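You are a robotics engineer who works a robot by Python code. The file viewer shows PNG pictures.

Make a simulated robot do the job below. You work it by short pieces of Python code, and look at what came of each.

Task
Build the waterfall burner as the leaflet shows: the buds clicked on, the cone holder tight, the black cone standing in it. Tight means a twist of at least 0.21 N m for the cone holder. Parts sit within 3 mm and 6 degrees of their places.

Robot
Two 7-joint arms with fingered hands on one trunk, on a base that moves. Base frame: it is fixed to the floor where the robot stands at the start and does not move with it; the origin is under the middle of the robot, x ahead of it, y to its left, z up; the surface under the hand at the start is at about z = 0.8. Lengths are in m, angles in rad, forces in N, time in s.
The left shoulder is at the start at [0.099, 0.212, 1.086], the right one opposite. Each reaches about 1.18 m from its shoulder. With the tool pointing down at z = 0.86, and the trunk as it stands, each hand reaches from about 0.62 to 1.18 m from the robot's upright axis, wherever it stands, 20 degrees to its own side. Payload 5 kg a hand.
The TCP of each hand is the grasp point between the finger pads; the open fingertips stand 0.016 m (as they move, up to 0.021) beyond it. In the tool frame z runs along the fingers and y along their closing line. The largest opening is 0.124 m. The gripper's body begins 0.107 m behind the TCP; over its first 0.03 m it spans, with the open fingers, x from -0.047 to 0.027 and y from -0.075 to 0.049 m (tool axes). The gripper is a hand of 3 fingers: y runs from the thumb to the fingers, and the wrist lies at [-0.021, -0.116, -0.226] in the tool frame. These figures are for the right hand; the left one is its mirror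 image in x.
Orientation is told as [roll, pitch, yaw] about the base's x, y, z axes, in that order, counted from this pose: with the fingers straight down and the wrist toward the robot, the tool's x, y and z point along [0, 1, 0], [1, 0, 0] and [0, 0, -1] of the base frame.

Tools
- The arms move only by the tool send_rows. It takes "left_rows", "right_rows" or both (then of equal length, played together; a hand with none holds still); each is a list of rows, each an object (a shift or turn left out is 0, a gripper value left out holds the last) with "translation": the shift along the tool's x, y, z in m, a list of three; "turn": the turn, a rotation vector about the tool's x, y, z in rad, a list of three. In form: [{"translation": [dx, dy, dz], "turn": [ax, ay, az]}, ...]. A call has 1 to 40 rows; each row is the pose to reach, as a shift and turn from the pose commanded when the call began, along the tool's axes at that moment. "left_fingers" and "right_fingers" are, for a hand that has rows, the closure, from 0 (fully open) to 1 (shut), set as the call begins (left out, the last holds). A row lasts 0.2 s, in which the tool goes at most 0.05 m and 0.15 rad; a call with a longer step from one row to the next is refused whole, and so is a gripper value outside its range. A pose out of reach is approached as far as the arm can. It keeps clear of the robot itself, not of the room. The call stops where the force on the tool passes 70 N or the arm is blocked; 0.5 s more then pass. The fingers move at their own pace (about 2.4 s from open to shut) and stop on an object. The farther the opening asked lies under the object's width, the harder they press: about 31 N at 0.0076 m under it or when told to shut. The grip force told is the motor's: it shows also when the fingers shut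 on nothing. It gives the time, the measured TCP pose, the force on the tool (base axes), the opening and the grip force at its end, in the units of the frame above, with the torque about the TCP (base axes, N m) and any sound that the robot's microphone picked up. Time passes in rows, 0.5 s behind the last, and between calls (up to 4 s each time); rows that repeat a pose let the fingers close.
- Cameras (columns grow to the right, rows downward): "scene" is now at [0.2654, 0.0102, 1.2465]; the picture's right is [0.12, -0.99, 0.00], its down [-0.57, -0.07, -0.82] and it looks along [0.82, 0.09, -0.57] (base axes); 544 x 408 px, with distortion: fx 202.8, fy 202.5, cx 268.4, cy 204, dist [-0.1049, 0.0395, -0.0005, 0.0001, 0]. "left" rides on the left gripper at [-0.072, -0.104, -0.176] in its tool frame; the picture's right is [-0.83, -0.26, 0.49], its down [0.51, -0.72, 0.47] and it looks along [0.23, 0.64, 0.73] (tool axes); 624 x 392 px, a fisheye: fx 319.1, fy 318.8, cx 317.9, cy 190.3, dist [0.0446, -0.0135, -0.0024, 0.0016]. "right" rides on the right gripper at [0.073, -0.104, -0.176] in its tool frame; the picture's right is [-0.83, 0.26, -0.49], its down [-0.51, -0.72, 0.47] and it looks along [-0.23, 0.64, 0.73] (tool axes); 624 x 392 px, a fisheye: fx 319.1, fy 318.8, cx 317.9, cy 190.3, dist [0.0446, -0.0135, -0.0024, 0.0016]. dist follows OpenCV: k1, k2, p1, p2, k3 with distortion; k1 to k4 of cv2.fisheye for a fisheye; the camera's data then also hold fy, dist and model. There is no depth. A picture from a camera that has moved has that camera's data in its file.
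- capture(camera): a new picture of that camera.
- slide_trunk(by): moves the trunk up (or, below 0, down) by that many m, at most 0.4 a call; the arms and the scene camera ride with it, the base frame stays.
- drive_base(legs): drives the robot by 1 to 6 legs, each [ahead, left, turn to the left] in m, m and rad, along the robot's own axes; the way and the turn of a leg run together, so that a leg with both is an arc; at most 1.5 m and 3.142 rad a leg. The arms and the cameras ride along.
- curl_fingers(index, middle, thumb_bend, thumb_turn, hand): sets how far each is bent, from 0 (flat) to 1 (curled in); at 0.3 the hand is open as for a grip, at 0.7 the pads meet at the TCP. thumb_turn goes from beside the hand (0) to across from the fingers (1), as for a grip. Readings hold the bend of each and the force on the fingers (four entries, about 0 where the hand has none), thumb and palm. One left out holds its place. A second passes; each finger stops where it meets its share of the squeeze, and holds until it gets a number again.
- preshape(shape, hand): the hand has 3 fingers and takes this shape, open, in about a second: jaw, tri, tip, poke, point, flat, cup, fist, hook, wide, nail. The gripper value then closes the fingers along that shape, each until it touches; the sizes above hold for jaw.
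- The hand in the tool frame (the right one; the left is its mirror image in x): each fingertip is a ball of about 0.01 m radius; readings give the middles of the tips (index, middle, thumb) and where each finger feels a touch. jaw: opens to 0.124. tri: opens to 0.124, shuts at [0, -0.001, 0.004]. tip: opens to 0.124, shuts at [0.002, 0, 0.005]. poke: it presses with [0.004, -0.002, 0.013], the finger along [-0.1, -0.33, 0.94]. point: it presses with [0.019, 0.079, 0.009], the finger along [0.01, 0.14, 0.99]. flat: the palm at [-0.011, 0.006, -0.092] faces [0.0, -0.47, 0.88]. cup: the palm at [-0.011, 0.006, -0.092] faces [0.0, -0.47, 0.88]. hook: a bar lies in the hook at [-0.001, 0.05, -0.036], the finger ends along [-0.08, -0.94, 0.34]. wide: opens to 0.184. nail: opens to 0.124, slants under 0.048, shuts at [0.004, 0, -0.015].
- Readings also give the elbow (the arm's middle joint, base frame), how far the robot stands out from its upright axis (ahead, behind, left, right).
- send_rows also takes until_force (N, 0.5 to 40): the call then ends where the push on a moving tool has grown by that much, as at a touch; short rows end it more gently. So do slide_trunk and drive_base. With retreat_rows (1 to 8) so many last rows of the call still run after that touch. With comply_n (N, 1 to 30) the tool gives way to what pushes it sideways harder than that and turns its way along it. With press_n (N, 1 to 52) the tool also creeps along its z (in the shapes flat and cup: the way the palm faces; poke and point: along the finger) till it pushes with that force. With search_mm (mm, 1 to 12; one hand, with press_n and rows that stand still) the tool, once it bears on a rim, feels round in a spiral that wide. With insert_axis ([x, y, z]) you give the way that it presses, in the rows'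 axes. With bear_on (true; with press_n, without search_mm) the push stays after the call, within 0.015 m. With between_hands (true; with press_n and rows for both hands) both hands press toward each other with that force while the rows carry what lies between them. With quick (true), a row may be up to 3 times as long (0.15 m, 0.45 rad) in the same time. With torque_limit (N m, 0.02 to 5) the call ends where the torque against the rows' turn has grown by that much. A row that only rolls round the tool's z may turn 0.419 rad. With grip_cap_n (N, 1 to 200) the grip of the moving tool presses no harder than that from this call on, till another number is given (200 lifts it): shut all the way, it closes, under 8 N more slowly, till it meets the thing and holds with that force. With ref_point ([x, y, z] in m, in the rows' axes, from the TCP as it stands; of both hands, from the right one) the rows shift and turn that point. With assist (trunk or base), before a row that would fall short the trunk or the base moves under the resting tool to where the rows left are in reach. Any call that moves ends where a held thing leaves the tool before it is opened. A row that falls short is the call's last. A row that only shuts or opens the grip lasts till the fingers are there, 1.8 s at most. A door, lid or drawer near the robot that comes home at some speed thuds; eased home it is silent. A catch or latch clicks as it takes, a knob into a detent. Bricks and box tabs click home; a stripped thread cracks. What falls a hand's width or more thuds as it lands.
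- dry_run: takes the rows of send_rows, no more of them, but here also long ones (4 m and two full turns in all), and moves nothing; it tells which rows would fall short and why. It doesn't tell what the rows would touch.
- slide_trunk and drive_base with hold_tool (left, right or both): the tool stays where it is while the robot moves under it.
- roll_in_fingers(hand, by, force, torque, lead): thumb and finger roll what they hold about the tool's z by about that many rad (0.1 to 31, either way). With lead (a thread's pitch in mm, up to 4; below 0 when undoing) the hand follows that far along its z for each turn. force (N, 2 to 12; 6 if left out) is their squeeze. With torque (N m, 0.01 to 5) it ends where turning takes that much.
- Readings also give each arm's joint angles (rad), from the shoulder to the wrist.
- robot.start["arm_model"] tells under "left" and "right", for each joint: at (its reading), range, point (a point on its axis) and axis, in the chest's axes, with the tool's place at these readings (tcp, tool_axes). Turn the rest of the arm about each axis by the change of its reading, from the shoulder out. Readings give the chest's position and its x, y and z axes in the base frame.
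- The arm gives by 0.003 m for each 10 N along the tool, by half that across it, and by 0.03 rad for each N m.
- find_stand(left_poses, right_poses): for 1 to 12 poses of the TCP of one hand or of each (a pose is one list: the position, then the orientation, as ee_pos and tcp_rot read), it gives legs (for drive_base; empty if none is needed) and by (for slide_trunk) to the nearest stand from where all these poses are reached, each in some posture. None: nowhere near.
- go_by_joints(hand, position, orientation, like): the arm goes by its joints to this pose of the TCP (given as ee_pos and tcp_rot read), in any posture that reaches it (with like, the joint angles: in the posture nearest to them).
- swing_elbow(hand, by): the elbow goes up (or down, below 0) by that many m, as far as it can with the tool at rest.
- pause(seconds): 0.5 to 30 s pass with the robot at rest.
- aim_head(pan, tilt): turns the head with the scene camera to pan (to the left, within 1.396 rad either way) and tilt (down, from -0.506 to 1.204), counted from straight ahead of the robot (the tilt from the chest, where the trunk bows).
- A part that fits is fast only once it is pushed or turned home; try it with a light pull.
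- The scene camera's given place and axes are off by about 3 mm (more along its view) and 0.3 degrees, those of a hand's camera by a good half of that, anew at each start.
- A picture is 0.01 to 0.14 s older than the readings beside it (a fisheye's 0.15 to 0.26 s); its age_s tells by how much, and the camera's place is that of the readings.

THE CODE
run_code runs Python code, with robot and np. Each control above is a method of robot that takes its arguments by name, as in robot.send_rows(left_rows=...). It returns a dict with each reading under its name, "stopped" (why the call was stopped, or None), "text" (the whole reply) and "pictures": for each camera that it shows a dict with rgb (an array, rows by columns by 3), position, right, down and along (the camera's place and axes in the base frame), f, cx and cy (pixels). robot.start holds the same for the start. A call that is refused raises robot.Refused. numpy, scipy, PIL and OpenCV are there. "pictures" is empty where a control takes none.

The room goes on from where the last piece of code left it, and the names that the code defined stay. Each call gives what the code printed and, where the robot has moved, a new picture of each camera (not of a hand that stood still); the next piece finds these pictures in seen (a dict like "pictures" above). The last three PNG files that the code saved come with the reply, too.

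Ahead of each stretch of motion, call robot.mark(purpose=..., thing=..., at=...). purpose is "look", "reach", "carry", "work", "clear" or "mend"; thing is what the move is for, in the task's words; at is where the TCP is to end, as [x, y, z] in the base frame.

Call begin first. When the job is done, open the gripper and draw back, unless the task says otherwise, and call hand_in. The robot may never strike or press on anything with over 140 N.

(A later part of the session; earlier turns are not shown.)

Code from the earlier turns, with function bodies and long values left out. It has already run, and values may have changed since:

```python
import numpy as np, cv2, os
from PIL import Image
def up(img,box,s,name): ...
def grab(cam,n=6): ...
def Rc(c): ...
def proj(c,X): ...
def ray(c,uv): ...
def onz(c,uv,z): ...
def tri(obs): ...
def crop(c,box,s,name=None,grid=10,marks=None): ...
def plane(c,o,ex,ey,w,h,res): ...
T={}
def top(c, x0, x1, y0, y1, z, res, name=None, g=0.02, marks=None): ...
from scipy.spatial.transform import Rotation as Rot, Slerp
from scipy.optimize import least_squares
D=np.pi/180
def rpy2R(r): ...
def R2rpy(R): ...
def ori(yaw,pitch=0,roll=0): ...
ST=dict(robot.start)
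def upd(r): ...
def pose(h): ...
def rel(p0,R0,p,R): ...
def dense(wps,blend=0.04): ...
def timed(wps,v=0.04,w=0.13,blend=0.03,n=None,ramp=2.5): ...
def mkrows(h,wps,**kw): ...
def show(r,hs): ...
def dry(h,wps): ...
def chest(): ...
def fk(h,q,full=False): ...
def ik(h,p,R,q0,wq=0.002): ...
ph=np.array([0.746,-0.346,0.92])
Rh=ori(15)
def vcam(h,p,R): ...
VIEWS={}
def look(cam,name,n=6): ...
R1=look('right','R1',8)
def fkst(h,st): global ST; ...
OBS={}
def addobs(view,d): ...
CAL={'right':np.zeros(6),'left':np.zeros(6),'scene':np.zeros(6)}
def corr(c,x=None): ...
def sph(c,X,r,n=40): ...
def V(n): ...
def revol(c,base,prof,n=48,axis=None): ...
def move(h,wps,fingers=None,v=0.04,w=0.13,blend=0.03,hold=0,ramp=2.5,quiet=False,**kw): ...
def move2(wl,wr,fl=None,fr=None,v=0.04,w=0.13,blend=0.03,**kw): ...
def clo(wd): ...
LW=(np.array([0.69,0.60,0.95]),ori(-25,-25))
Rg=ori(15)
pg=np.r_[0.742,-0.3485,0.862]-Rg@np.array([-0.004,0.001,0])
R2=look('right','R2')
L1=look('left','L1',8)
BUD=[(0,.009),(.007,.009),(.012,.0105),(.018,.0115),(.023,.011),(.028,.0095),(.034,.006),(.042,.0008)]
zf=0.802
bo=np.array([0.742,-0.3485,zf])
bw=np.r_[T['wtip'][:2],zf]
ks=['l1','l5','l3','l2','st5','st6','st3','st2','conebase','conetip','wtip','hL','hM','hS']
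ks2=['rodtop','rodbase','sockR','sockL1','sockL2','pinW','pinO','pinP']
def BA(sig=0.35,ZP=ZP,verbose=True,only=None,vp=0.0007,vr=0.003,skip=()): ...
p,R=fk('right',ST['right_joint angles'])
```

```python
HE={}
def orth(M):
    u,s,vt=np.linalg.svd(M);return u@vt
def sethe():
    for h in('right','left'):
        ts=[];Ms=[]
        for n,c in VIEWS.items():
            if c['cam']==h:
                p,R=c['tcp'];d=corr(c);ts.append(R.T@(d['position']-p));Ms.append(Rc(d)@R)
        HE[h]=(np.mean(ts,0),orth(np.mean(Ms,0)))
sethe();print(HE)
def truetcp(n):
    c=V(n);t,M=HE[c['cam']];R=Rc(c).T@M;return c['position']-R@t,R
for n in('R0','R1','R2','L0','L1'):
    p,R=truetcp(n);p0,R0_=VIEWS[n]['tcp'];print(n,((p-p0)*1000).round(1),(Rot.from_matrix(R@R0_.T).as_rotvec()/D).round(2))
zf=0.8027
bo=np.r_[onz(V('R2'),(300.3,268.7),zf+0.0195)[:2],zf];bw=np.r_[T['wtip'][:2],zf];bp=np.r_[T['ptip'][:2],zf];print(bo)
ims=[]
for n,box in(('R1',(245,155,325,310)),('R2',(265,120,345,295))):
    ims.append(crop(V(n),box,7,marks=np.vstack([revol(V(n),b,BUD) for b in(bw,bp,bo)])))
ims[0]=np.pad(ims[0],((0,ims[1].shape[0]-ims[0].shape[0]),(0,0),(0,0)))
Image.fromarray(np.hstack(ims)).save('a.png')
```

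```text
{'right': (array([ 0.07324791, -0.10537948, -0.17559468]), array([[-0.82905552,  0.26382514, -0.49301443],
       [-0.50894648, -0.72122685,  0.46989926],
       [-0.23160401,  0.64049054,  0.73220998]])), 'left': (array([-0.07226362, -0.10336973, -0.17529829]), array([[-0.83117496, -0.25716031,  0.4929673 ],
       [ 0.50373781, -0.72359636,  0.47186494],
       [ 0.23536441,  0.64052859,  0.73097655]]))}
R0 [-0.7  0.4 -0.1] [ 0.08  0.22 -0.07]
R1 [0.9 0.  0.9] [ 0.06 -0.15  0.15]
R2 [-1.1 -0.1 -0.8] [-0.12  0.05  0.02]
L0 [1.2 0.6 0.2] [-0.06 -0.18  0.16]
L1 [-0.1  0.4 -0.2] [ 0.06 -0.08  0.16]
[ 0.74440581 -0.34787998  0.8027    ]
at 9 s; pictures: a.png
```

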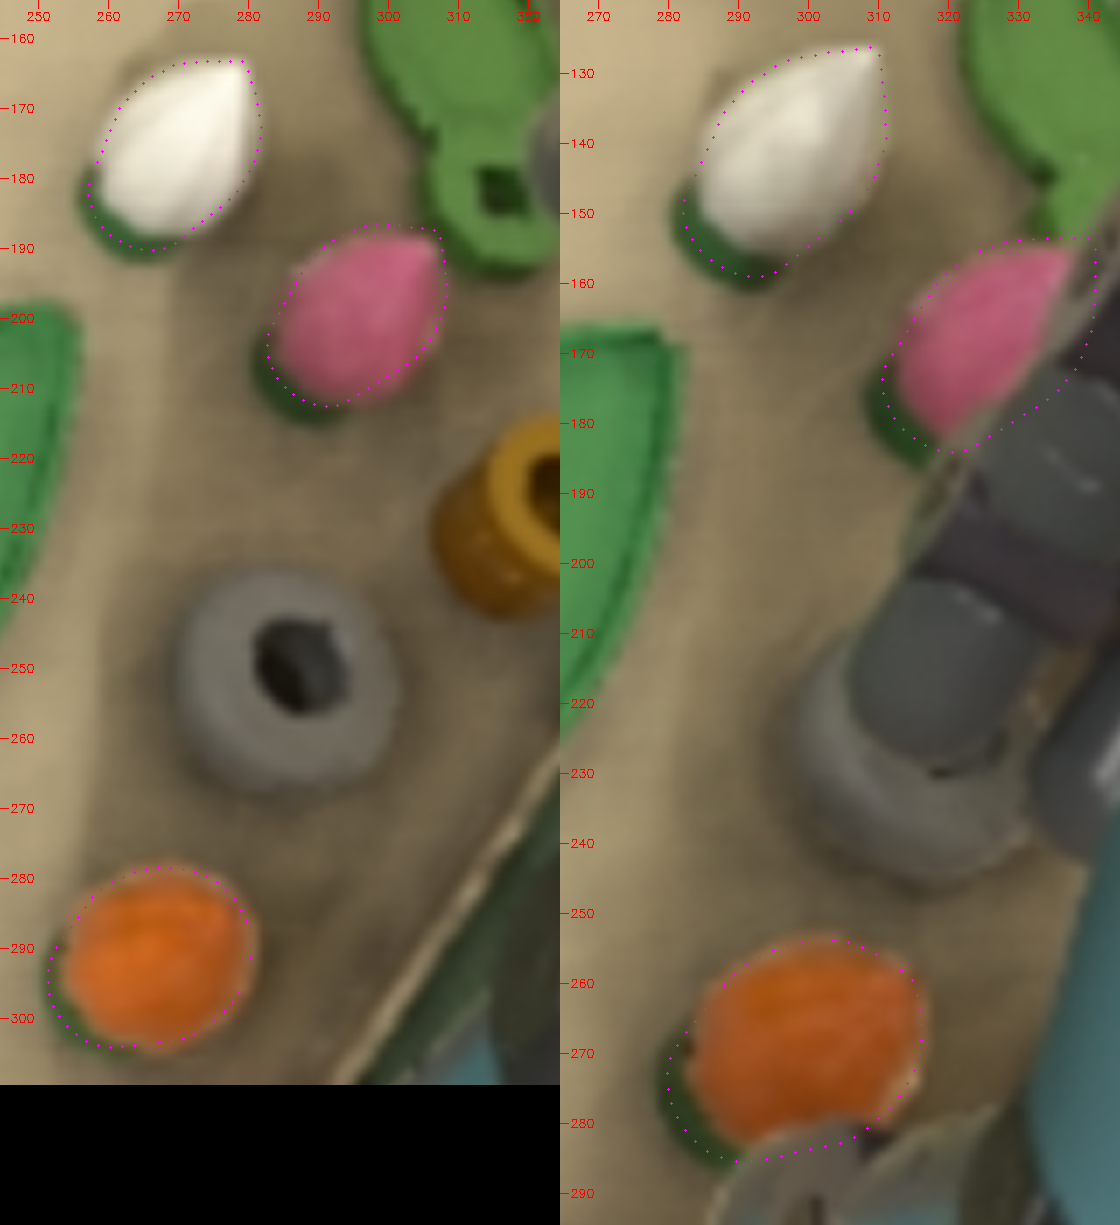

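```python
CMD={}
a,A=R1['tcp'];CMD['right']=(ph+Rh@A.T@(pg-a),Rh@A.T@Rg)
CMD['left']=(truetcp('L1')[0],LW[1])
print(CMD['right'][0],R2rpy(CMD['right'][1])/D,truetcp('R2')[0],R2rpy(truetcp('R2')[1])/D)
def mkrows(h,wps,**kw):
    p0,R0=CMD[h]; return [rel(p0,R0,p,R) for p,R in timed([(p0,R0)]+list(wps),**kw)]
def after(h,r,last,free):
    if r['stopped'] is None and free: CMD[h]=(np.array(last[0],float),last[1])
    else:
        pm,Rm=pose(h);pf,Rf=fk(h,ST[h+'_joint angles'])
        CMD[h]=((pm+pf)/2,last[1] if Rot.from_matrix(last[1]@Rm.T).magnitude()<0.012 else orth(Rm+Rf))
def move(h,wps,fingers=None,v=0.04,w=0.13,blend=0.03,hold=0,ramp=2.5,quiet=False,**kw):
    rows=mkrows(h,wps,v=v,w=w,blend=blend,ramp=ramp);rows+= [rows[-1]]*hold
    a={h+'_rows':rows}
    if fingers is not None:a[h+'_fingers']=fingers
    r=upd(robot.send_rows(**a,**kw))
    after(h,r,wps[-1],not any(k in kw for k in('press_n','comply_n')))
    if not quiet: show(r,[h]);print('   cmd',CMD[h][0].round(4))
    return r
def move2(wl,wr,fl=None,fr=None,v=0.04,w=0.13,blend=0.03,**kw):
    n=max(len(mkrows('left',wl,v=v,w=w,blend=blend)),len(mkrows('right',wr,v=v,w=w,blend=blend)))
    a={'left_rows':mkrows('left',wl,v=v,w=w,blend=blend,n=n),'right_rows':mkrows('right',wr,v=v,w=w,blend=blend,n=n)}
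    if fl is not None:a['left_fingers']=fl
    if fr is not None:a['right_fingers']=fr
    r=upd(robot.send_rows(**a,**kw));after('left',r,wl[-1],True);after('right',r,wr[-1],True);show(r,['left','right']);return r
Z0={'translation':[0,0,0],'turn':[0,0,0]}
def grip(h,f,n=1,**kw):
    r=upd(robot.send_rows(**{h+'_rows':[Z0]*n,h+'_fingers':f},**kw));show(r,[h]);return r
def dry(h,wps):
    p0,R0=CMD[h]
    return robot.dry_run(**{h+'_rows':[rel(p0,R0,p,R) for p,R in wps]})['text']
off=truetcp('R2')[0]-CMD['right'][0];print('off',off)
pg=np.r_[0.7441,-0.348,0.8285]-Rg@np.array([-0.0038,0.001,0])-off*[1,1,0]
robot.mark(purpose='reach',thing='orange bud',at=pg.tolist())
r=move('right',[(np.r_[pg[:2],0.852],Rg),(pg,Rg)],v=0.015,blend=0.005)
R3=look('right','R3',4)
r=grip('right',1.0,grip_cap_n=22)
R4=look('right','R4',4)
Image.fromarray(np.hstack([crop(V(n),(260,190,370,310),6) for n in('R3','R4')])).save('a.png')
```

```text
[ 0.74006036 -0.34445572  0.86240958] [-0.11445463  0.17197854 15.04545789] [ 0.73994454 -0.34557372  0.86180496] [6.06107416e-03 1.82961812e-02 1.49719648e+01]
off [-0.00011582 -0.001118   -0.00060462]
right pos [0.7428, -0.3439, 0.8291] rpy [ 0.  -0.1 15. ] F [-0.1, 1.1, -0.3] T [-0.02, -0.01, -0.02] w 0.0415 gf 0.2
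  tips [[0.0079, 0.0301, 0.005], [-0.015, 0.0297, 0.0044], [0.0005, -0.0308, 0.0034]] ff [0.0, 0.2, 0.0, 0.1, 0.1, 0.0] q [1.435, 1.134, -0.698, 1.972, 1.091, -1.23, 0.422] el [0.2784, -0.6377, 0.9495]
   t: 10.1 | right joints allow a turn about the tool's z of: [2.443, -3.316] | stopped: None
   cmd [ 0.7423 -0.3435  0.8285]
right pos [0.7429, -0.3438, 0.8294] rpy [ 0.  -0.1 15. ] F [-0.6, -0.1, 0.5] T [0.02, -0.02, 0.01] w 0.0163 gf 12.3
  tips [[0.0084, 0.0156, 0.0054], [-0.0142, 0.017, 0.0051], [0.0, -0.0217, 0.0047]] ff [1.4, 0.7, 0.0, 0.0, 2.2, 0.0] q [1.436, 1.134, -0.698, 1.97, 1.091, -1.23, 0.422] el [0.2784, -0.6377, 0.9495]
   t: 11.6 | left_mean force: [-0.1, 0.14, 0.37] | right_mean force: [-0.08, -0.17, 0.05] | right_touch: [[0.0024, 0.0085, 0.0049], [-0.0107, 0.0102, 0.0051], [-0.0015, -0.0128, 0.0053]] | right joints allow a turn about the tool's z of: [2.443, -3.316] | stopped: None
at 12 s; pictures: scene, right, a.png
```

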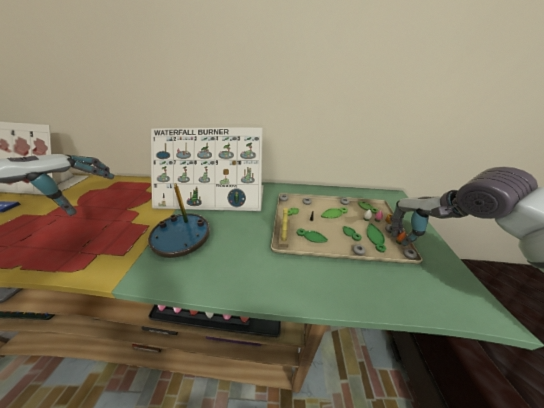

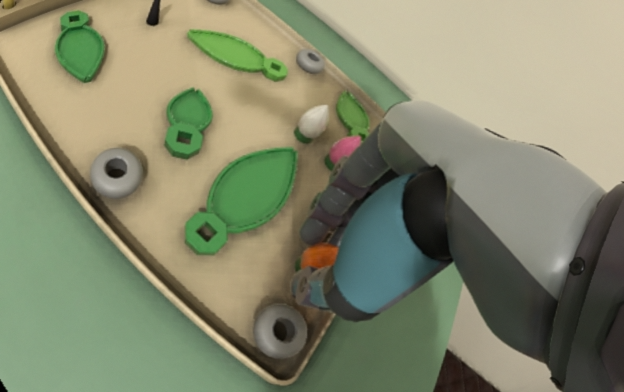

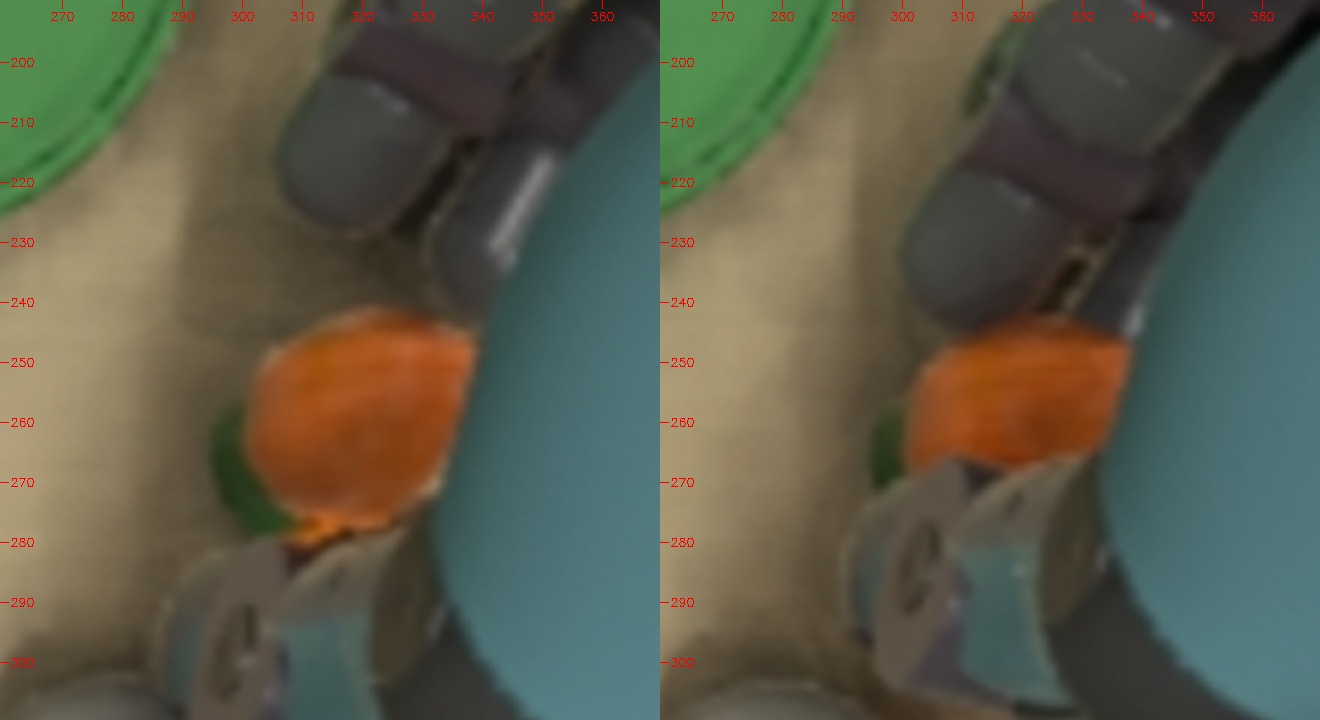

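```python
def zon(c,uv,xy):
    v=ray(c,uv)[0];t=(np.array(xy)-c['position'][:2])@v[:2]/(v[:2]@v[:2]);return c['position']+t*v
print('cane tops',zon(V('R0'),(80,143.5),T['hL'][:2]),zon(V('R0'),(102.4,136.5),T['hM'][:2]))
def circ3(P):
    P=np.array(P)[:,:2];A=2*(P[1:]-P[0]);b=(P[1:]**2).sum(1)-(P[0]**2).sum();c=np.linalg.solve(A,b);return c,np.linalg.norm(P[0]-c)
inh=np.array([-0.004,-0.0012,0.0275])
Rp=ori(60);ph=np.r_[T['pinO'][:2],0.848]-Rp@inh
robot.mark(purpose='carry',thing='orange bud',at=ph.tolist())
p0=CMD['right'][0]
wps=[(np.r_[p0[:2],0.90],Rg),(np.array([0.71,-0.18,0.995]),ori(25)),(np.array([0.66,0.12,0.995]),ori(48)),(np.r_[ph[0],ph[1]-0.005,0.93],Rp),(ph,Rp)]
print(dry('right',wps))
r=move('right',wps,blend=0.04)
print(circ3(ST['right_fingertips']))
R5=look('right','R5');L2=look('left','L2')
```

```text
cane tops [0.70098775 0.01284952 0.93130732] [0.74189715 0.0134603  0.90032637]
every row is in reach
right fingertips at the last pose, as now bent (base frame): [[0.639, 0.316, 0.87], [0.66, 0.306, 0.87], [0.628, 0.28, 0.871]]
right pos [0.6392, 0.2989, 0.8732] rpy [ 0.1 -0.1 59.7] F [-0.5, -0.1, -1.2] T [0.0, -0.02, 0.0] w 0.0149 gf 22.1
  tips [[0.0082, 0.0124, 0.0044], [-0.0162, 0.0171, 0.0045], [-0.0005, -0.0163, 0.0036]] ff [9.1, 12.5, 0.0, 0.0, 17.8, 0.0] q [1.829, 0.079, -1.148, 1.768, 0.955, -1.422, 0.45] el [0.5515, -0.2197, 0.9241]
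   t: 16.6 | right_touch: [[0.0043, 0.0085, 0.0039], [-0.012, 0.0118, 0.0057], [-0.0012, -0.0102, 0.0048]] | right joints allow a turn about the tool's z of: [2.618, -3.142] | stopped: None
   cmd [0.6385 0.299  0.8755]
(array([-0.00660625,  0.00121967]), np.float64(0.018553301737119346))
at 17 s; pictures: scene, right
```

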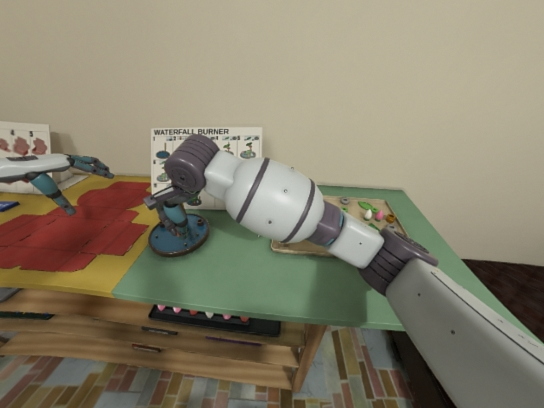

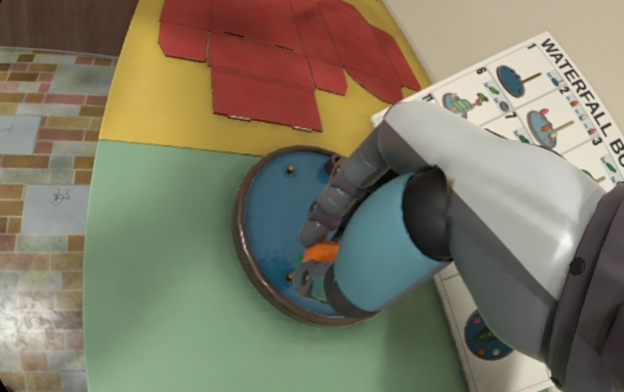

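```python
def inhand(n,x):
    p,R=truetcp(n);return p+R@np.array(x)
b=CMD['right'][0]+CMD['right'][1]@np.array([-0.0066,0.0012,0.0275])
crop(V('R5'),(230,140,350,320),6,'a.png',marks=np.vstack([revol(V('R5'),b,BUD)]+[proj(V('R5'),T[k]) for k in ks2]))
L2['dx']=L1['dx']
crop(V('L2'),(524,60,624,170),10,'b.png',marks=np.vstack([revol(V('L2'),b,BUD)]+[proj(V('L2'),T[k]) for k in ks2]))
print(L2['position'],L1['position'],L2['along'],L1['along'])
Image.fromarray(L2['rgb']).resize((1248,784),Image.BICUBIC).save('c.png')
```

```text
[0.5092 0.6051 1.0633] [0.5086 0.6066 1.0636] [ 0.9064 -0.1641 -0.3891] [ 0.9065 -0.1664 -0.3882]
at 17 s; pictures: a.png, b.png, c.png
```

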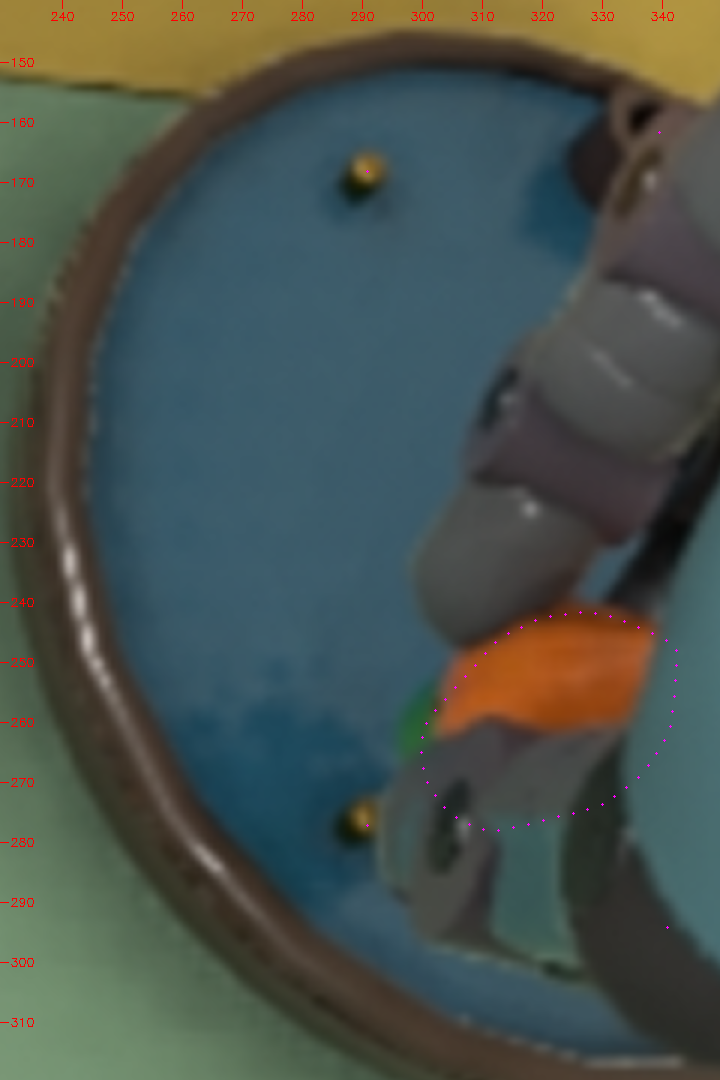

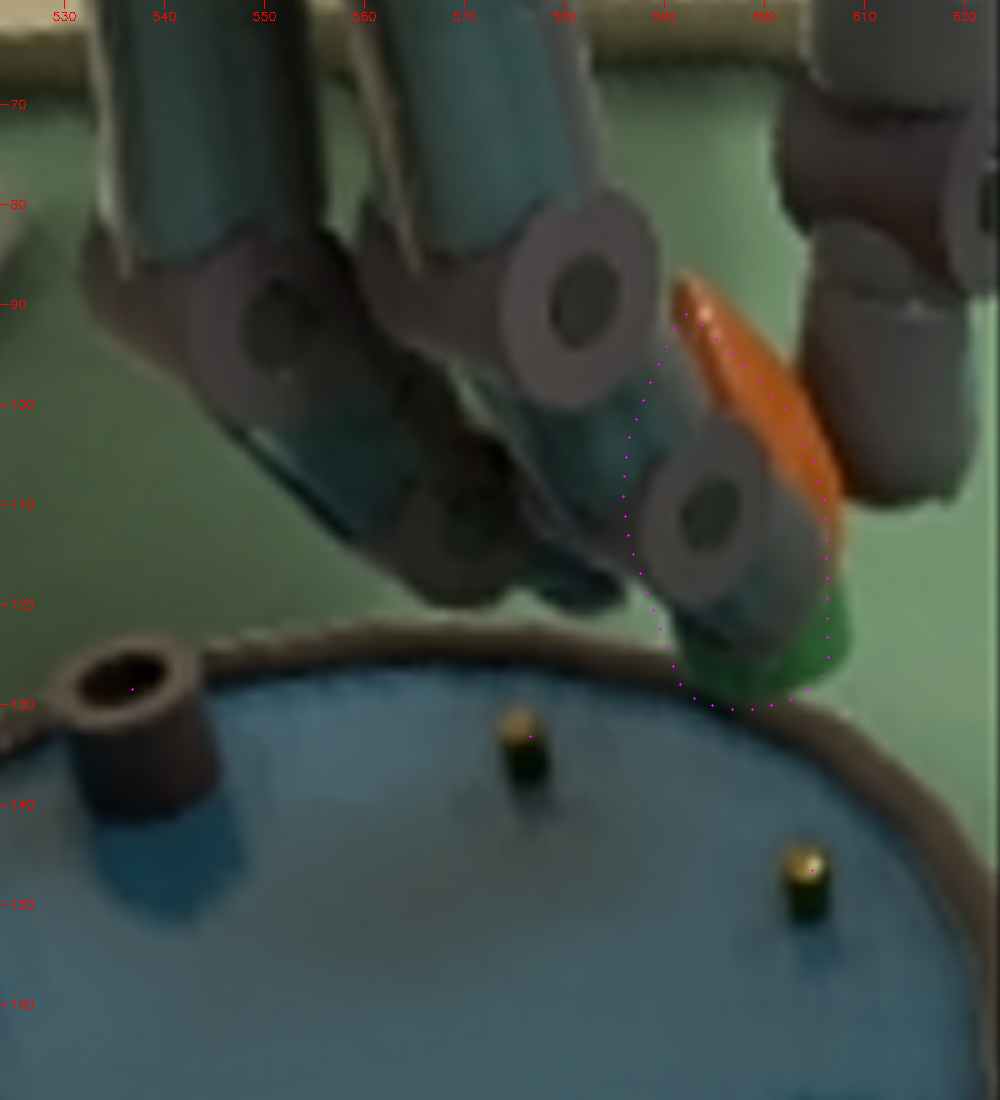

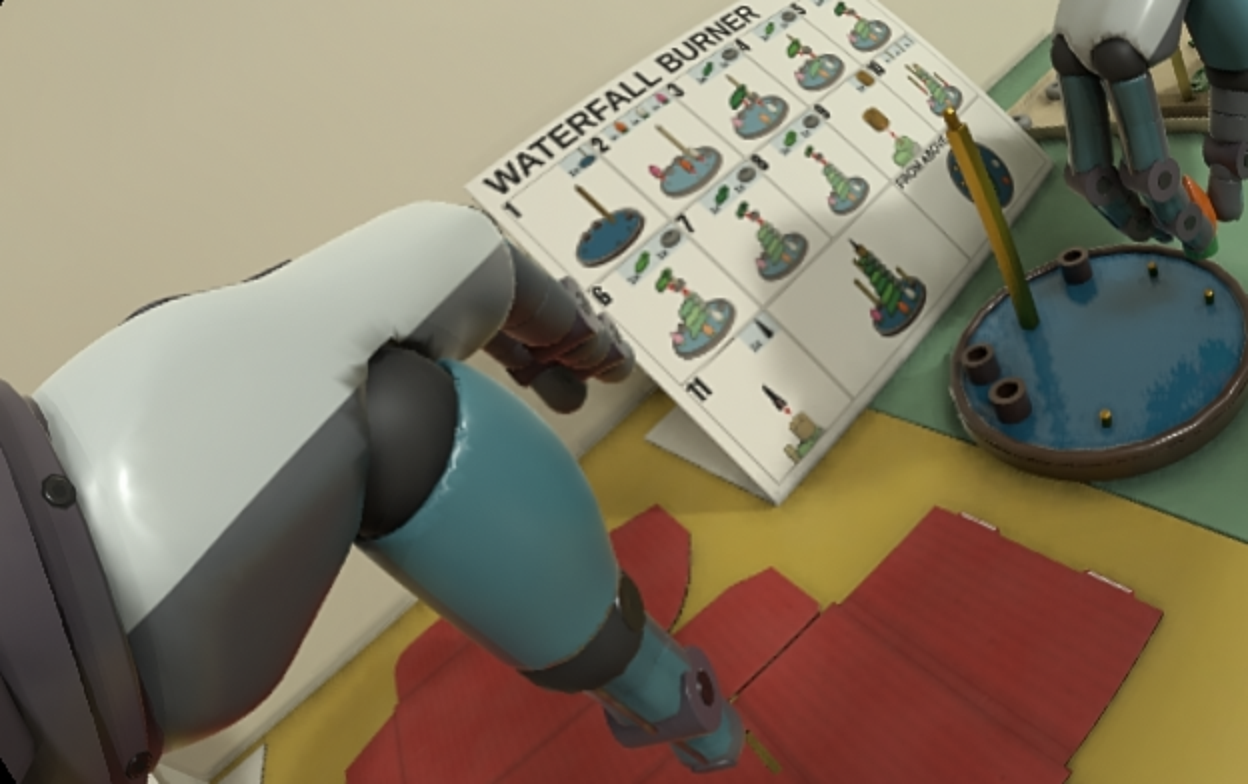

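```python
def pnp(n,obs,vp=0.0008,vr=0.003,sig=0.3,keep=True):
    c=VIEWS[n];ks=list(obs);X=np.array([T[k] for k in ks]);U=np.array([obs[k] for k in ks],float)
    f=lambda x:np.r_[((proj(corr(c,CAL[c['cam']]+x),X)-U)/sig).ravel(),x[:3]/vp,x[3:]/vr]
    s=least_squares(f,np.zeros(6),x_scale=0.001);c['dx']=s.x
    if keep:addobs(n,obs)
    print(n,'dx',(s.x[:3]*1000).round(2),(s.x[3:]/D).round(2),'res',(s.fun[:-6]*sig).round(1))
def hulld(c,P,pts):
    h=cv2.convexHull(proj(c,P).astype(np.float32));idx=cv2.convexHull(proj(c,P).astype(np.float32),returnPoints=False)[:,0]
    H=proj(c,P)[idx];A=H;B=np.roll(H,-1,0);e=B-A;nrm=np.c_[e[:,1],-e[:,0]]/np.linalg.norm(e,axis=1)[:,None]
    if ((A-A.mean(0))*nrm).sum()<0:nrm=-nrm
    return np.max(((np.asarray(pts,float)[:,None,:]-A[None])*nrm[None]).sum(2),1)
def rpts(prof,n=48):
    t=np.linspace(0,2*np.pi,n,endpoint=False)
    return np.vstack([np.c_[r*np.cos(t),r*np.sin(t),np.full(n,z)] for z,r in prof])
def tiltR(a): return Rot.from_rotvec([a[0],a[1],0]).as_matrix()
# refine the profile on the white bud standing in the tray
E={'R2':[(280.7,152),(283,157),(288,160.3),(294,160.5),(284.5,143),(288,135.5),(295,129.7),(303,126.7),(309.8,126),(311,137),(309.5,146),(305,153)],
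'R1':[(255.7,183),(258,189),(264,191.8),(269,191),(258.5,174),(263,168),(270,164),(279.3,162.8),(281.7,171),(280,180),(276,185.5)]}
zs=np.array([0,.008,.014,.020,.026,.032,.038,.044]);r0=np.array([.0095,.0095,.0105,.0115,.0108,.0085,.005,.0008])
def f(x):
    P=rpts(list(zip(zs*x[3],np.r_[x[4],x[4:11]])))+x[:3]
    return np.r_[np.concatenate([hulld(V(n),P,e) for n,e in E.items()])/0.3,(x[4:11]-r0[1:])/0.0007,(x[2]-0.802)/0.001]
s=least_squares(f,np.r_[bw,1,r0[1:]],x_scale=[.001]*3+[.02]+[.001]*7);print(s.x.round(4),s.fun.round(1))
BUD=list(zip(zs*s.x[3],np.r_[s.x[4],s.x[4:11]]));bw=s.x[:3].copy()
def fitrev(prof,E,x0,stilt=0.05,sp=(0.004,0.004,0.002)):
    P0=rpts(prof);x0=np.array(x0,float)
    def f(x):
        P=P0@tiltR(x[3:]).T+x[:3]
        return np.r_[np.concatenate([hulld(V(n),P,e) for n,e in E.items()])/0.3,(x[:3]-x0)/np.array(sp),x[3:]/stilt]
    s=least_squares(f,np.r_[x0,0,0],x_scale=[.001]*3+[.02]*2)
    C=np.linalg.inv(s.jac.T@s.jac)
    print('fit',s.x[:3].round(4),'tilt',(s.x[3:]/D).round(1),'sd mm',(np.sqrt(np.diag(C))[:3]*1000).round(2),'res',(s.fun[:-5]*.3).round(1));return s.x
pnp('R5',{'pinO':(290.3,276),'pinP':(290.8,167.8)})
pnp('L2',{'pinO':(604,146),'pinW':(575.6,132.4),'sockR':(535.8,127.5)})
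x=fitrev(BUD,{'R5':[(295.8,262),(297,258),(300,254.5),(297,266),(325,240.3),(333,241)],'L2':[(592,125),(595,128),(600,129.2),(605,128),(608.3,124.5),(608.3,120),(608,112),(604,99),(598,91.5),(593,87.2),(590.7,89.5)]},b)
print(T['pinO'],truetcp('R5')[0],CMD['right'][0])
```

```text
[ 0.848  -0.2736  0.8018  1.0181  0.0094  0.0105  0.0122  0.0108  0.0084
  0.0052  0.0015] [ 0.2  0.3 -0.5 -0.6 -1.8 -1.8 -0.2  0.4 -0.5 -1.2  0.4  2.4  0.9  0.5
 -1.1  0.   2.4 -0.   0.8  1.   0.3 -0.9  0.2 -0.2  0.   1.   0.1 -0.1
  0.3  1.  -0.2]
R5 dx [ 0.26  0.37 -0.56] [0.03 0.02 0.11] res [ 0.2  0.2 -0.2 -0.2]
L2 dx [0.04 0.2  0.26] [ 0.13  0.02 -0.04] res [-0.1 -0.2  0.   0.1  0.1  0.2]
fit [0.6418 0.2966 0.8488] tilt [0.5 1. ] sd mm [0.15 0.22 0.16] res [ 0.1  0.3  0.2 -1.  -0.4 -0.  -0.  -0.6 -0.2  0.1  0.2  0.2  0.1 -0.1
 -0.3 -0.5 -0.2]
[0.64137843 0.29598281 0.82029382] [0.63882726 0.2966005  0.87426367] [0.63851433 0.29902204 0.8755    ]
at 17 s; pictures: none, as the robot has not moved
```

```python
p0,Rp=CMD['right'];d=np.r_[T['pinO'][:2]-x[:2],0]
robot.mark(purpose='carry',thing='orange bud',at=(p0+d+[0,0,-0.034]).tolist())
r=move('right',[(p0+d+[0,0,-0.012],Rp),(p0+d+[0,0,-0.036],Rp)],v=0.004,blend=0.003,ramp=1.5,until_force=4)
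L3=look('left','L3');L3['dx']=L2['dx']
crop(V('L3'),(524,80,624,170),10,'b.png');
```

```text
right pos [0.6376, 0.2991, 0.8494] rpy [ 0.1 -0.1 59.7] F [0.1, -0.1, -0.1] T [0.02, 0.0, 0.01] w 0.0151 gf 22.4
  tips [[0.0094, 0.0115, 0.0038], [-0.0142, 0.0183, 0.005], [0.0003, -0.0181, 0.003]] ff [7.9, 16.0, 0.1, 0.1, 18.9, 0.1] q [1.803, 0.091, -1.176, 1.77, 0.93, -1.389, 0.452] el [0.5432, -0.2233, 0.912]
   t: 19.1 | right_touch: [[0.0045, 0.0086, 0.0042], [-0.0107, 0.0113, 0.0052], [-0.0014, -0.0101, 0.0047]] | right joints allow a turn about the tool's z of: [2.618, -3.316] | stopped in row 10 (right hand): the force on the tool changed by as much as was asked; the commanded pose now lies on the row's line, as far along as the tool got | stopped: stopped in row 10 (right hand): the force on the tool changed by as much as was asked; the commanded pose now lies on the row's line, as far along as the tool got
   cmd [0.6379 0.2984 0.849 ]
at 19 s; pictures: scene, right, b.png
```

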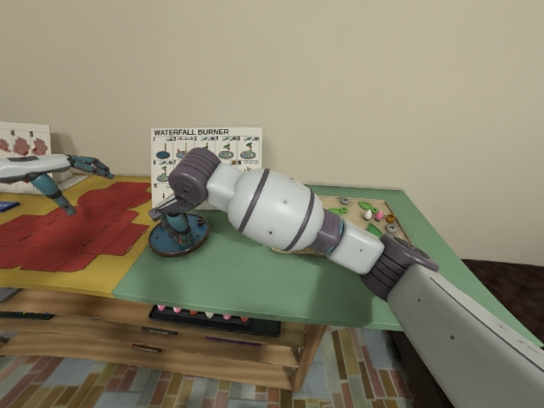

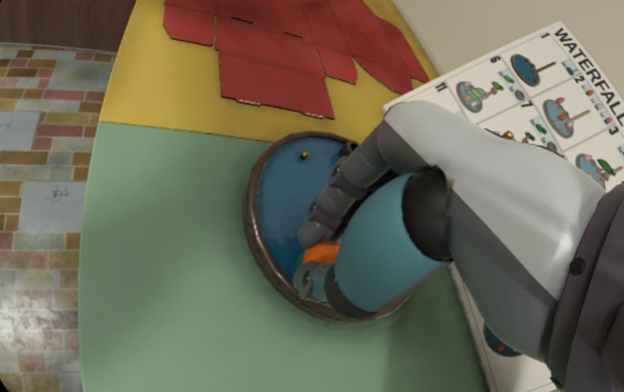

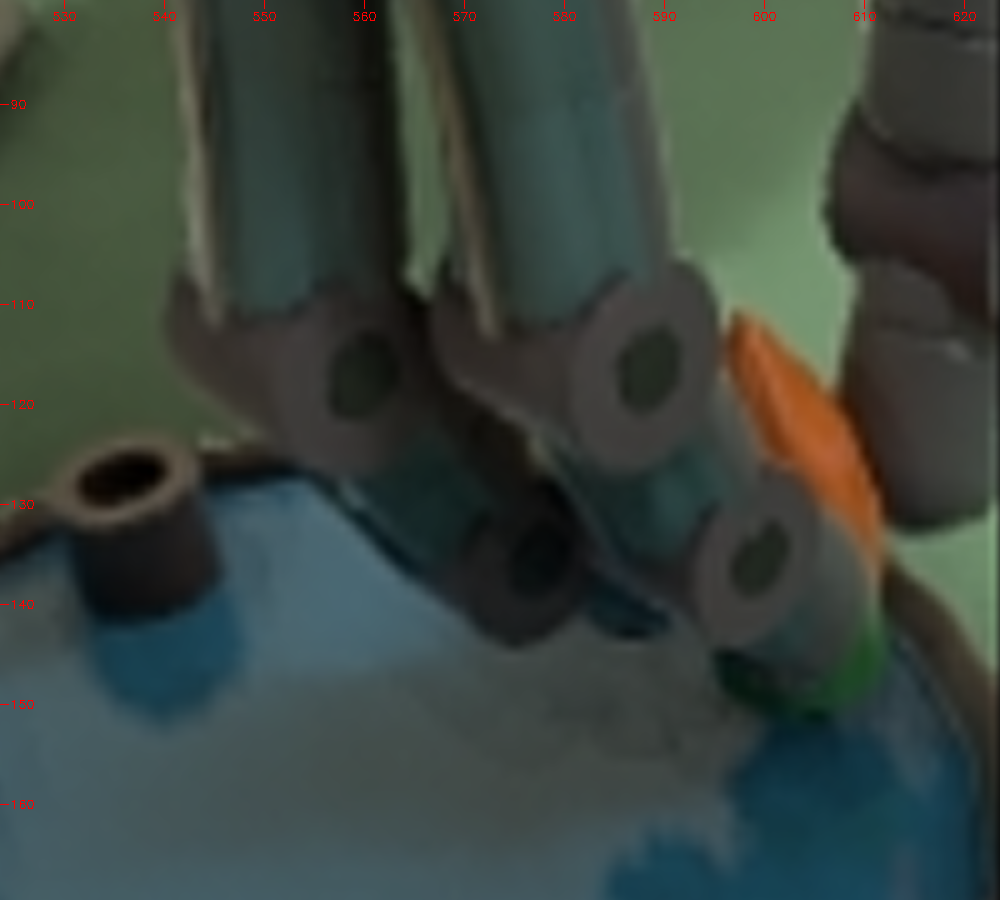

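```python
pnp('L3',{'sockR':(535.8,127.3)},keep=False);print(L3['position'],L2['position'],L3['along'],L2['along'])
def samecam(n,ref):
    c=VIEWS[n];o=VIEWS[ref]
    for k in('position','right','down','along','dx'):c[k]=o[k]
samecam('L3','L2')
R6=look('right','R6');crop(V('R6'),(230,140,350,320),6,'a.png',marks=np.vstack([proj(V('R6'),T[k]) for k in ks2]))
print(onz(V('L3'),(603.6,146),0.8215),onz(V('L2'),(604,146),0.8215))
b=np.r_[T['pinO'][:2],0.8215]
crop(V('L3'),(570,100,624,160),14,'b.png',marks=revol(V('L3'),b,BUD));
```

```text
L3 dx [-0.05  0.46  0.15] [ 0.14  0.05 -0.1 ] res [-0.   0.1]
[0.5092 0.6048 1.0633] [0.5092 0.6051 1.0633] [ 0.9064 -0.1643 -0.3891] [ 0.9064 -0.1641 -0.3891]
[0.64093385 0.29792117 0.8215    ] [0.64045374 0.29781846 0.8215    ]
at 19 s; pictures: a.png, b.png
```

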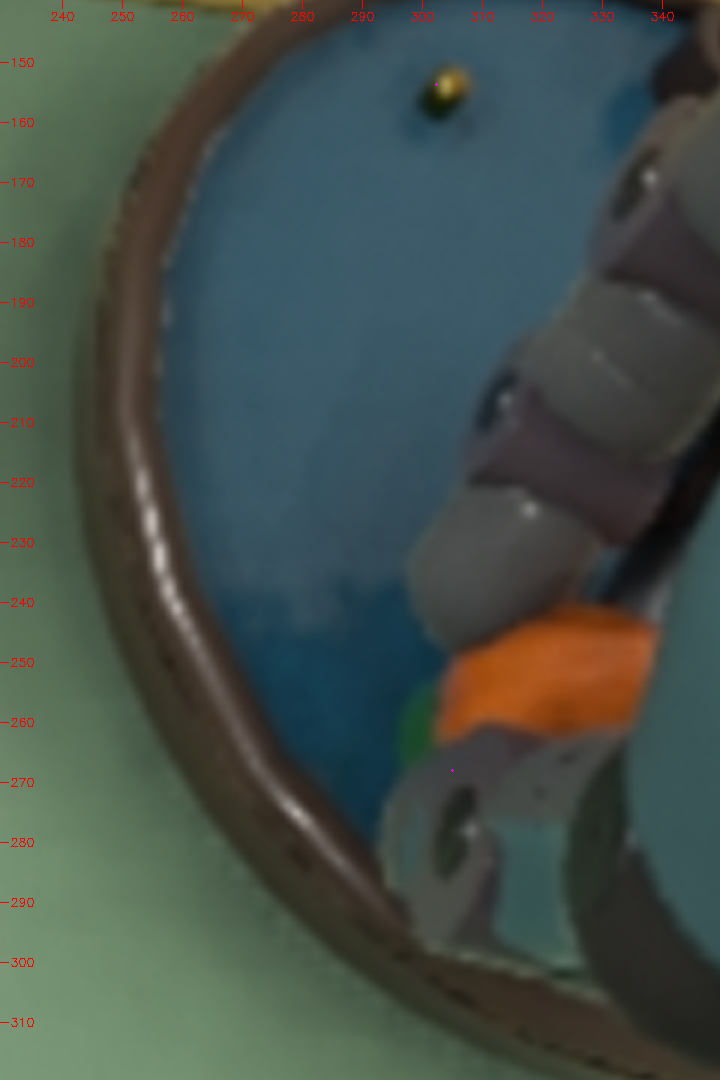

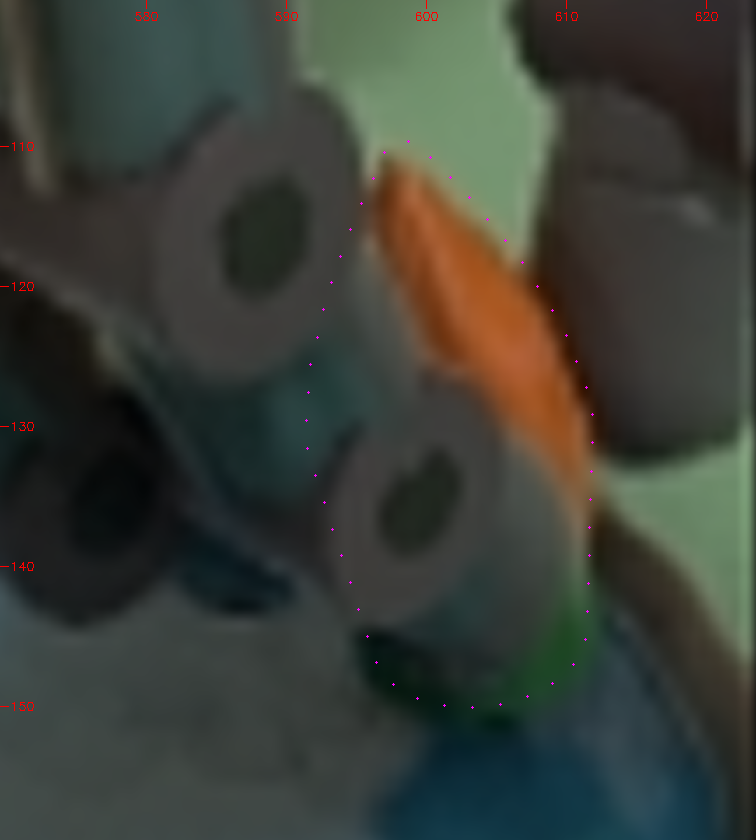

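```python
def press(h,n,rows=3,**kw):
    r=upd(robot.send_rows(**{h+'_rows':[Z0]*rows},press_n=n,**kw));after(h,r,CMD[h],False);show(r,[h]);return r
robot.mark(purpose='work',thing='orange bud',at=(CMD['right'][0]+[0,0,-0.006]).tolist())
r=press('right',18,search_mm=2)
L3=look('left','L3');samecam('L3','L2')
crop(V('L3'),(570,100,624,165),14,'b.png',marks=revol(V('L3'),np.r_[T['pinO'][:2],0.815],BUD));
```

```text
right pos [0.6368, 0.298, 0.8404] rpy [-0.9  0.5 60.4] F [-1.3, -0.8, 3.4] T [-0.01, 0.03, 0.02] w 0.0159 gf 22.3
  tips [[0.0094, 0.0115, 0.0038], [-0.0155, 0.0167, 0.0041], [-0.0003, -0.0175, 0.0032]] ff [9.2, 13.6, 0.1, 0.0, 20.2, 0.0] q [1.798, 0.089, -1.187, 1.765, 0.923, -1.393, 0.435] el [0.5465, -0.2221, 0.9095]
   t: 22.7 | left_mean force: [0.06, -0.11, 0.08] | right_mean force: [0.03, -0.75, 5.59] | right_touch: [[0.0046, 0.0084, 0.0039], [-0.0122, 0.0113, 0.0038], [-0.0021, -0.0099, 0.0035]] | right joints allow a turn about the tool's z of: [2.618, -3.316] | the right tool went since the first touch: [-0.0001, -0.0009, -0.0083] | heard: snap | stopped in row 3 (right hand): it sank and bears again, or is held from two sides; the commanded pose is now the measured one | stopped: stopped in row 3 (right hand): it sank and bears again, or is held from two sides; the commanded pose is now the measured one
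at 23 s; pictures: scene, right, b.png
```

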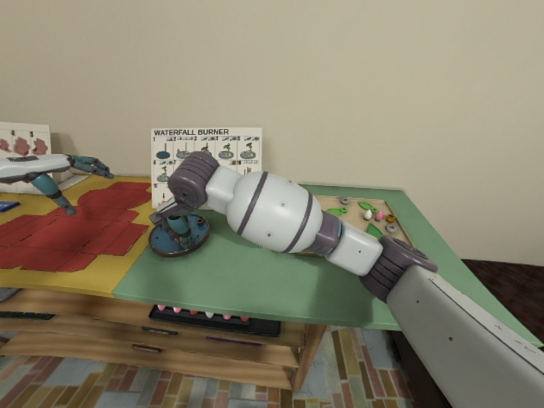

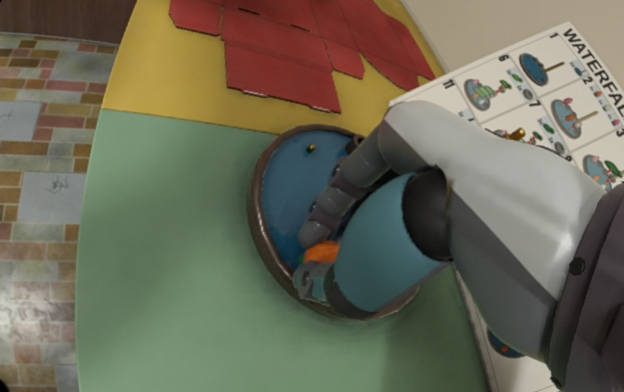

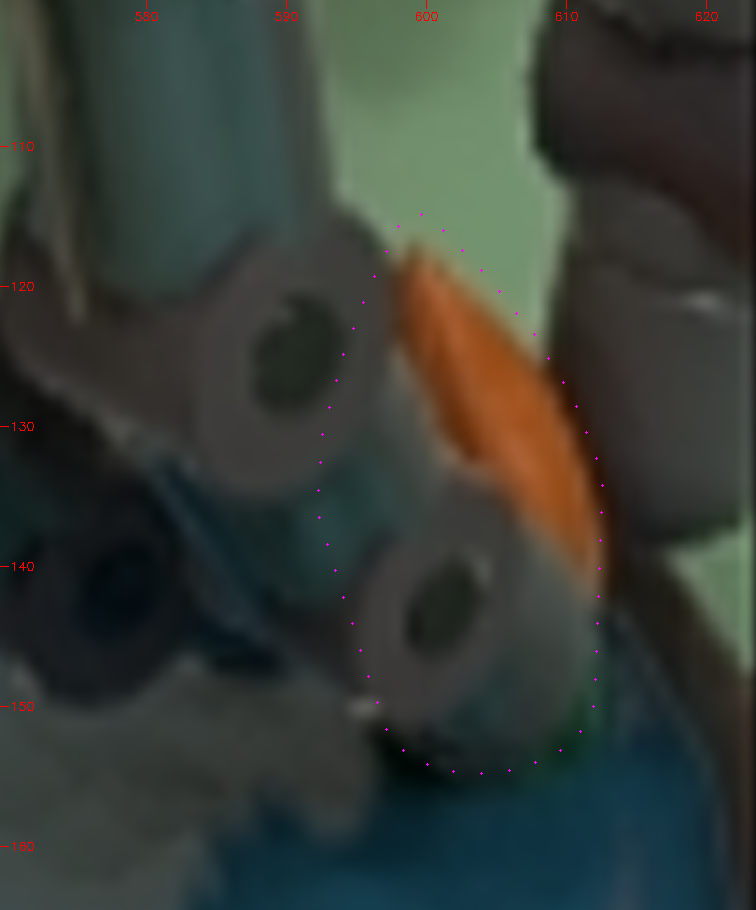

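```python
CMD['right']=pose('right')
p0,Rp=CMD['right']
r=move('right',[(p0+[0,0,0.002],Rp)],v=0.002,hold=2)
```

```text
right pos [0.6369, 0.298, 0.8406] rpy [-0.9  0.6 60.4] F [-3.0, -1.2, -0.1] T [-0.08, 0.0, -0.02] w 0.0159 gf 21.7
  tips [[0.0094, 0.0115, 0.0038], [-0.0155, 0.0167, 0.0041], [0.0007, -0.0183, 0.0031]] ff [9.1, 12.7, 0.1, 0.0, 20.0, 0.0] q [1.798, 0.089, -1.187, 1.765, 0.925, -1.393, 0.435] el [0.5465, -0.2221, 0.9095]
   t: 23.7 | left_mean force: [-0.13, -0.33, -0.38] | right_mean force: [-2.65, -1.17, 0.53] | right_touch: [[0.0038, 0.0089, 0.0042], [-0.0122, 0.0125, 0.0047], [-0.0017, -0.0097, 0.0043]] | right joints allow a turn about the tool's z of: [2.618, -3.316] | stopped: None
   cmd [0.6368 0.298  0.8424]
at 24 s; pictures: scene
```

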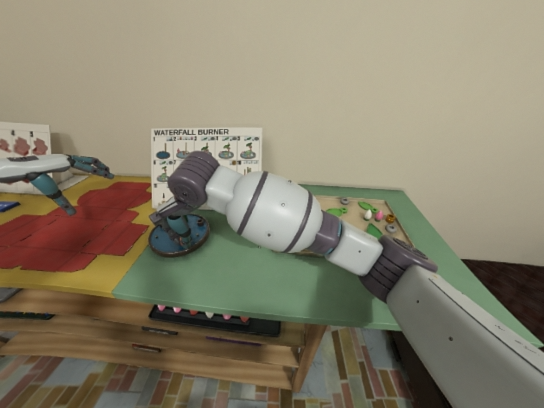

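```python
p0,Rp=CMD['right']
r=move('right',[(p0+[0,0,0.0018],Rp)],v=0.002,hold=2)
L3=look('left','L3');samecam('L3','L2')
crop(V('L3'),(570,100,624,165),14,'b.png',marks=revol(V('L3'),np.r_[T['pinO'][:2],0.815],BUD));
```

```text
right pos [0.6381, 0.2987, 0.8409] rpy [-0.9  0.6 60.3] F [-2.9, -0.2, -1.0] T [-0.03, 0.02, -0.02] w 0.0146 gf 21.6
  tips [[0.0084, 0.0125, 0.0039], [-0.0151, 0.0168, 0.0041], [0.0007, -0.0183, 0.0031]] ff [12.8, 16.8, 0.0, 0.0, 18.6, 0.0] q [1.799, 0.089, -1.185, 1.765, 0.925, -1.395, 0.435] el [0.5465, -0.2221, 0.9095]
   t: 24.6 | left_mean force: [-0.45, -0.07, -0.44] | right_mean force: [-2.87, -0.78, -0.83] | right_touch: [[0.0043, 0.0083, 0.0045], [-0.0114, 0.0115, 0.0054], [-0.0021, -0.0092, 0.0045]] | right joints allow a turn about the tool's z of: [2.618, -3.316] | stopped: None
   cmd [0.6368 0.298  0.8442]
at 25 s; pictures: scene, b.png
```

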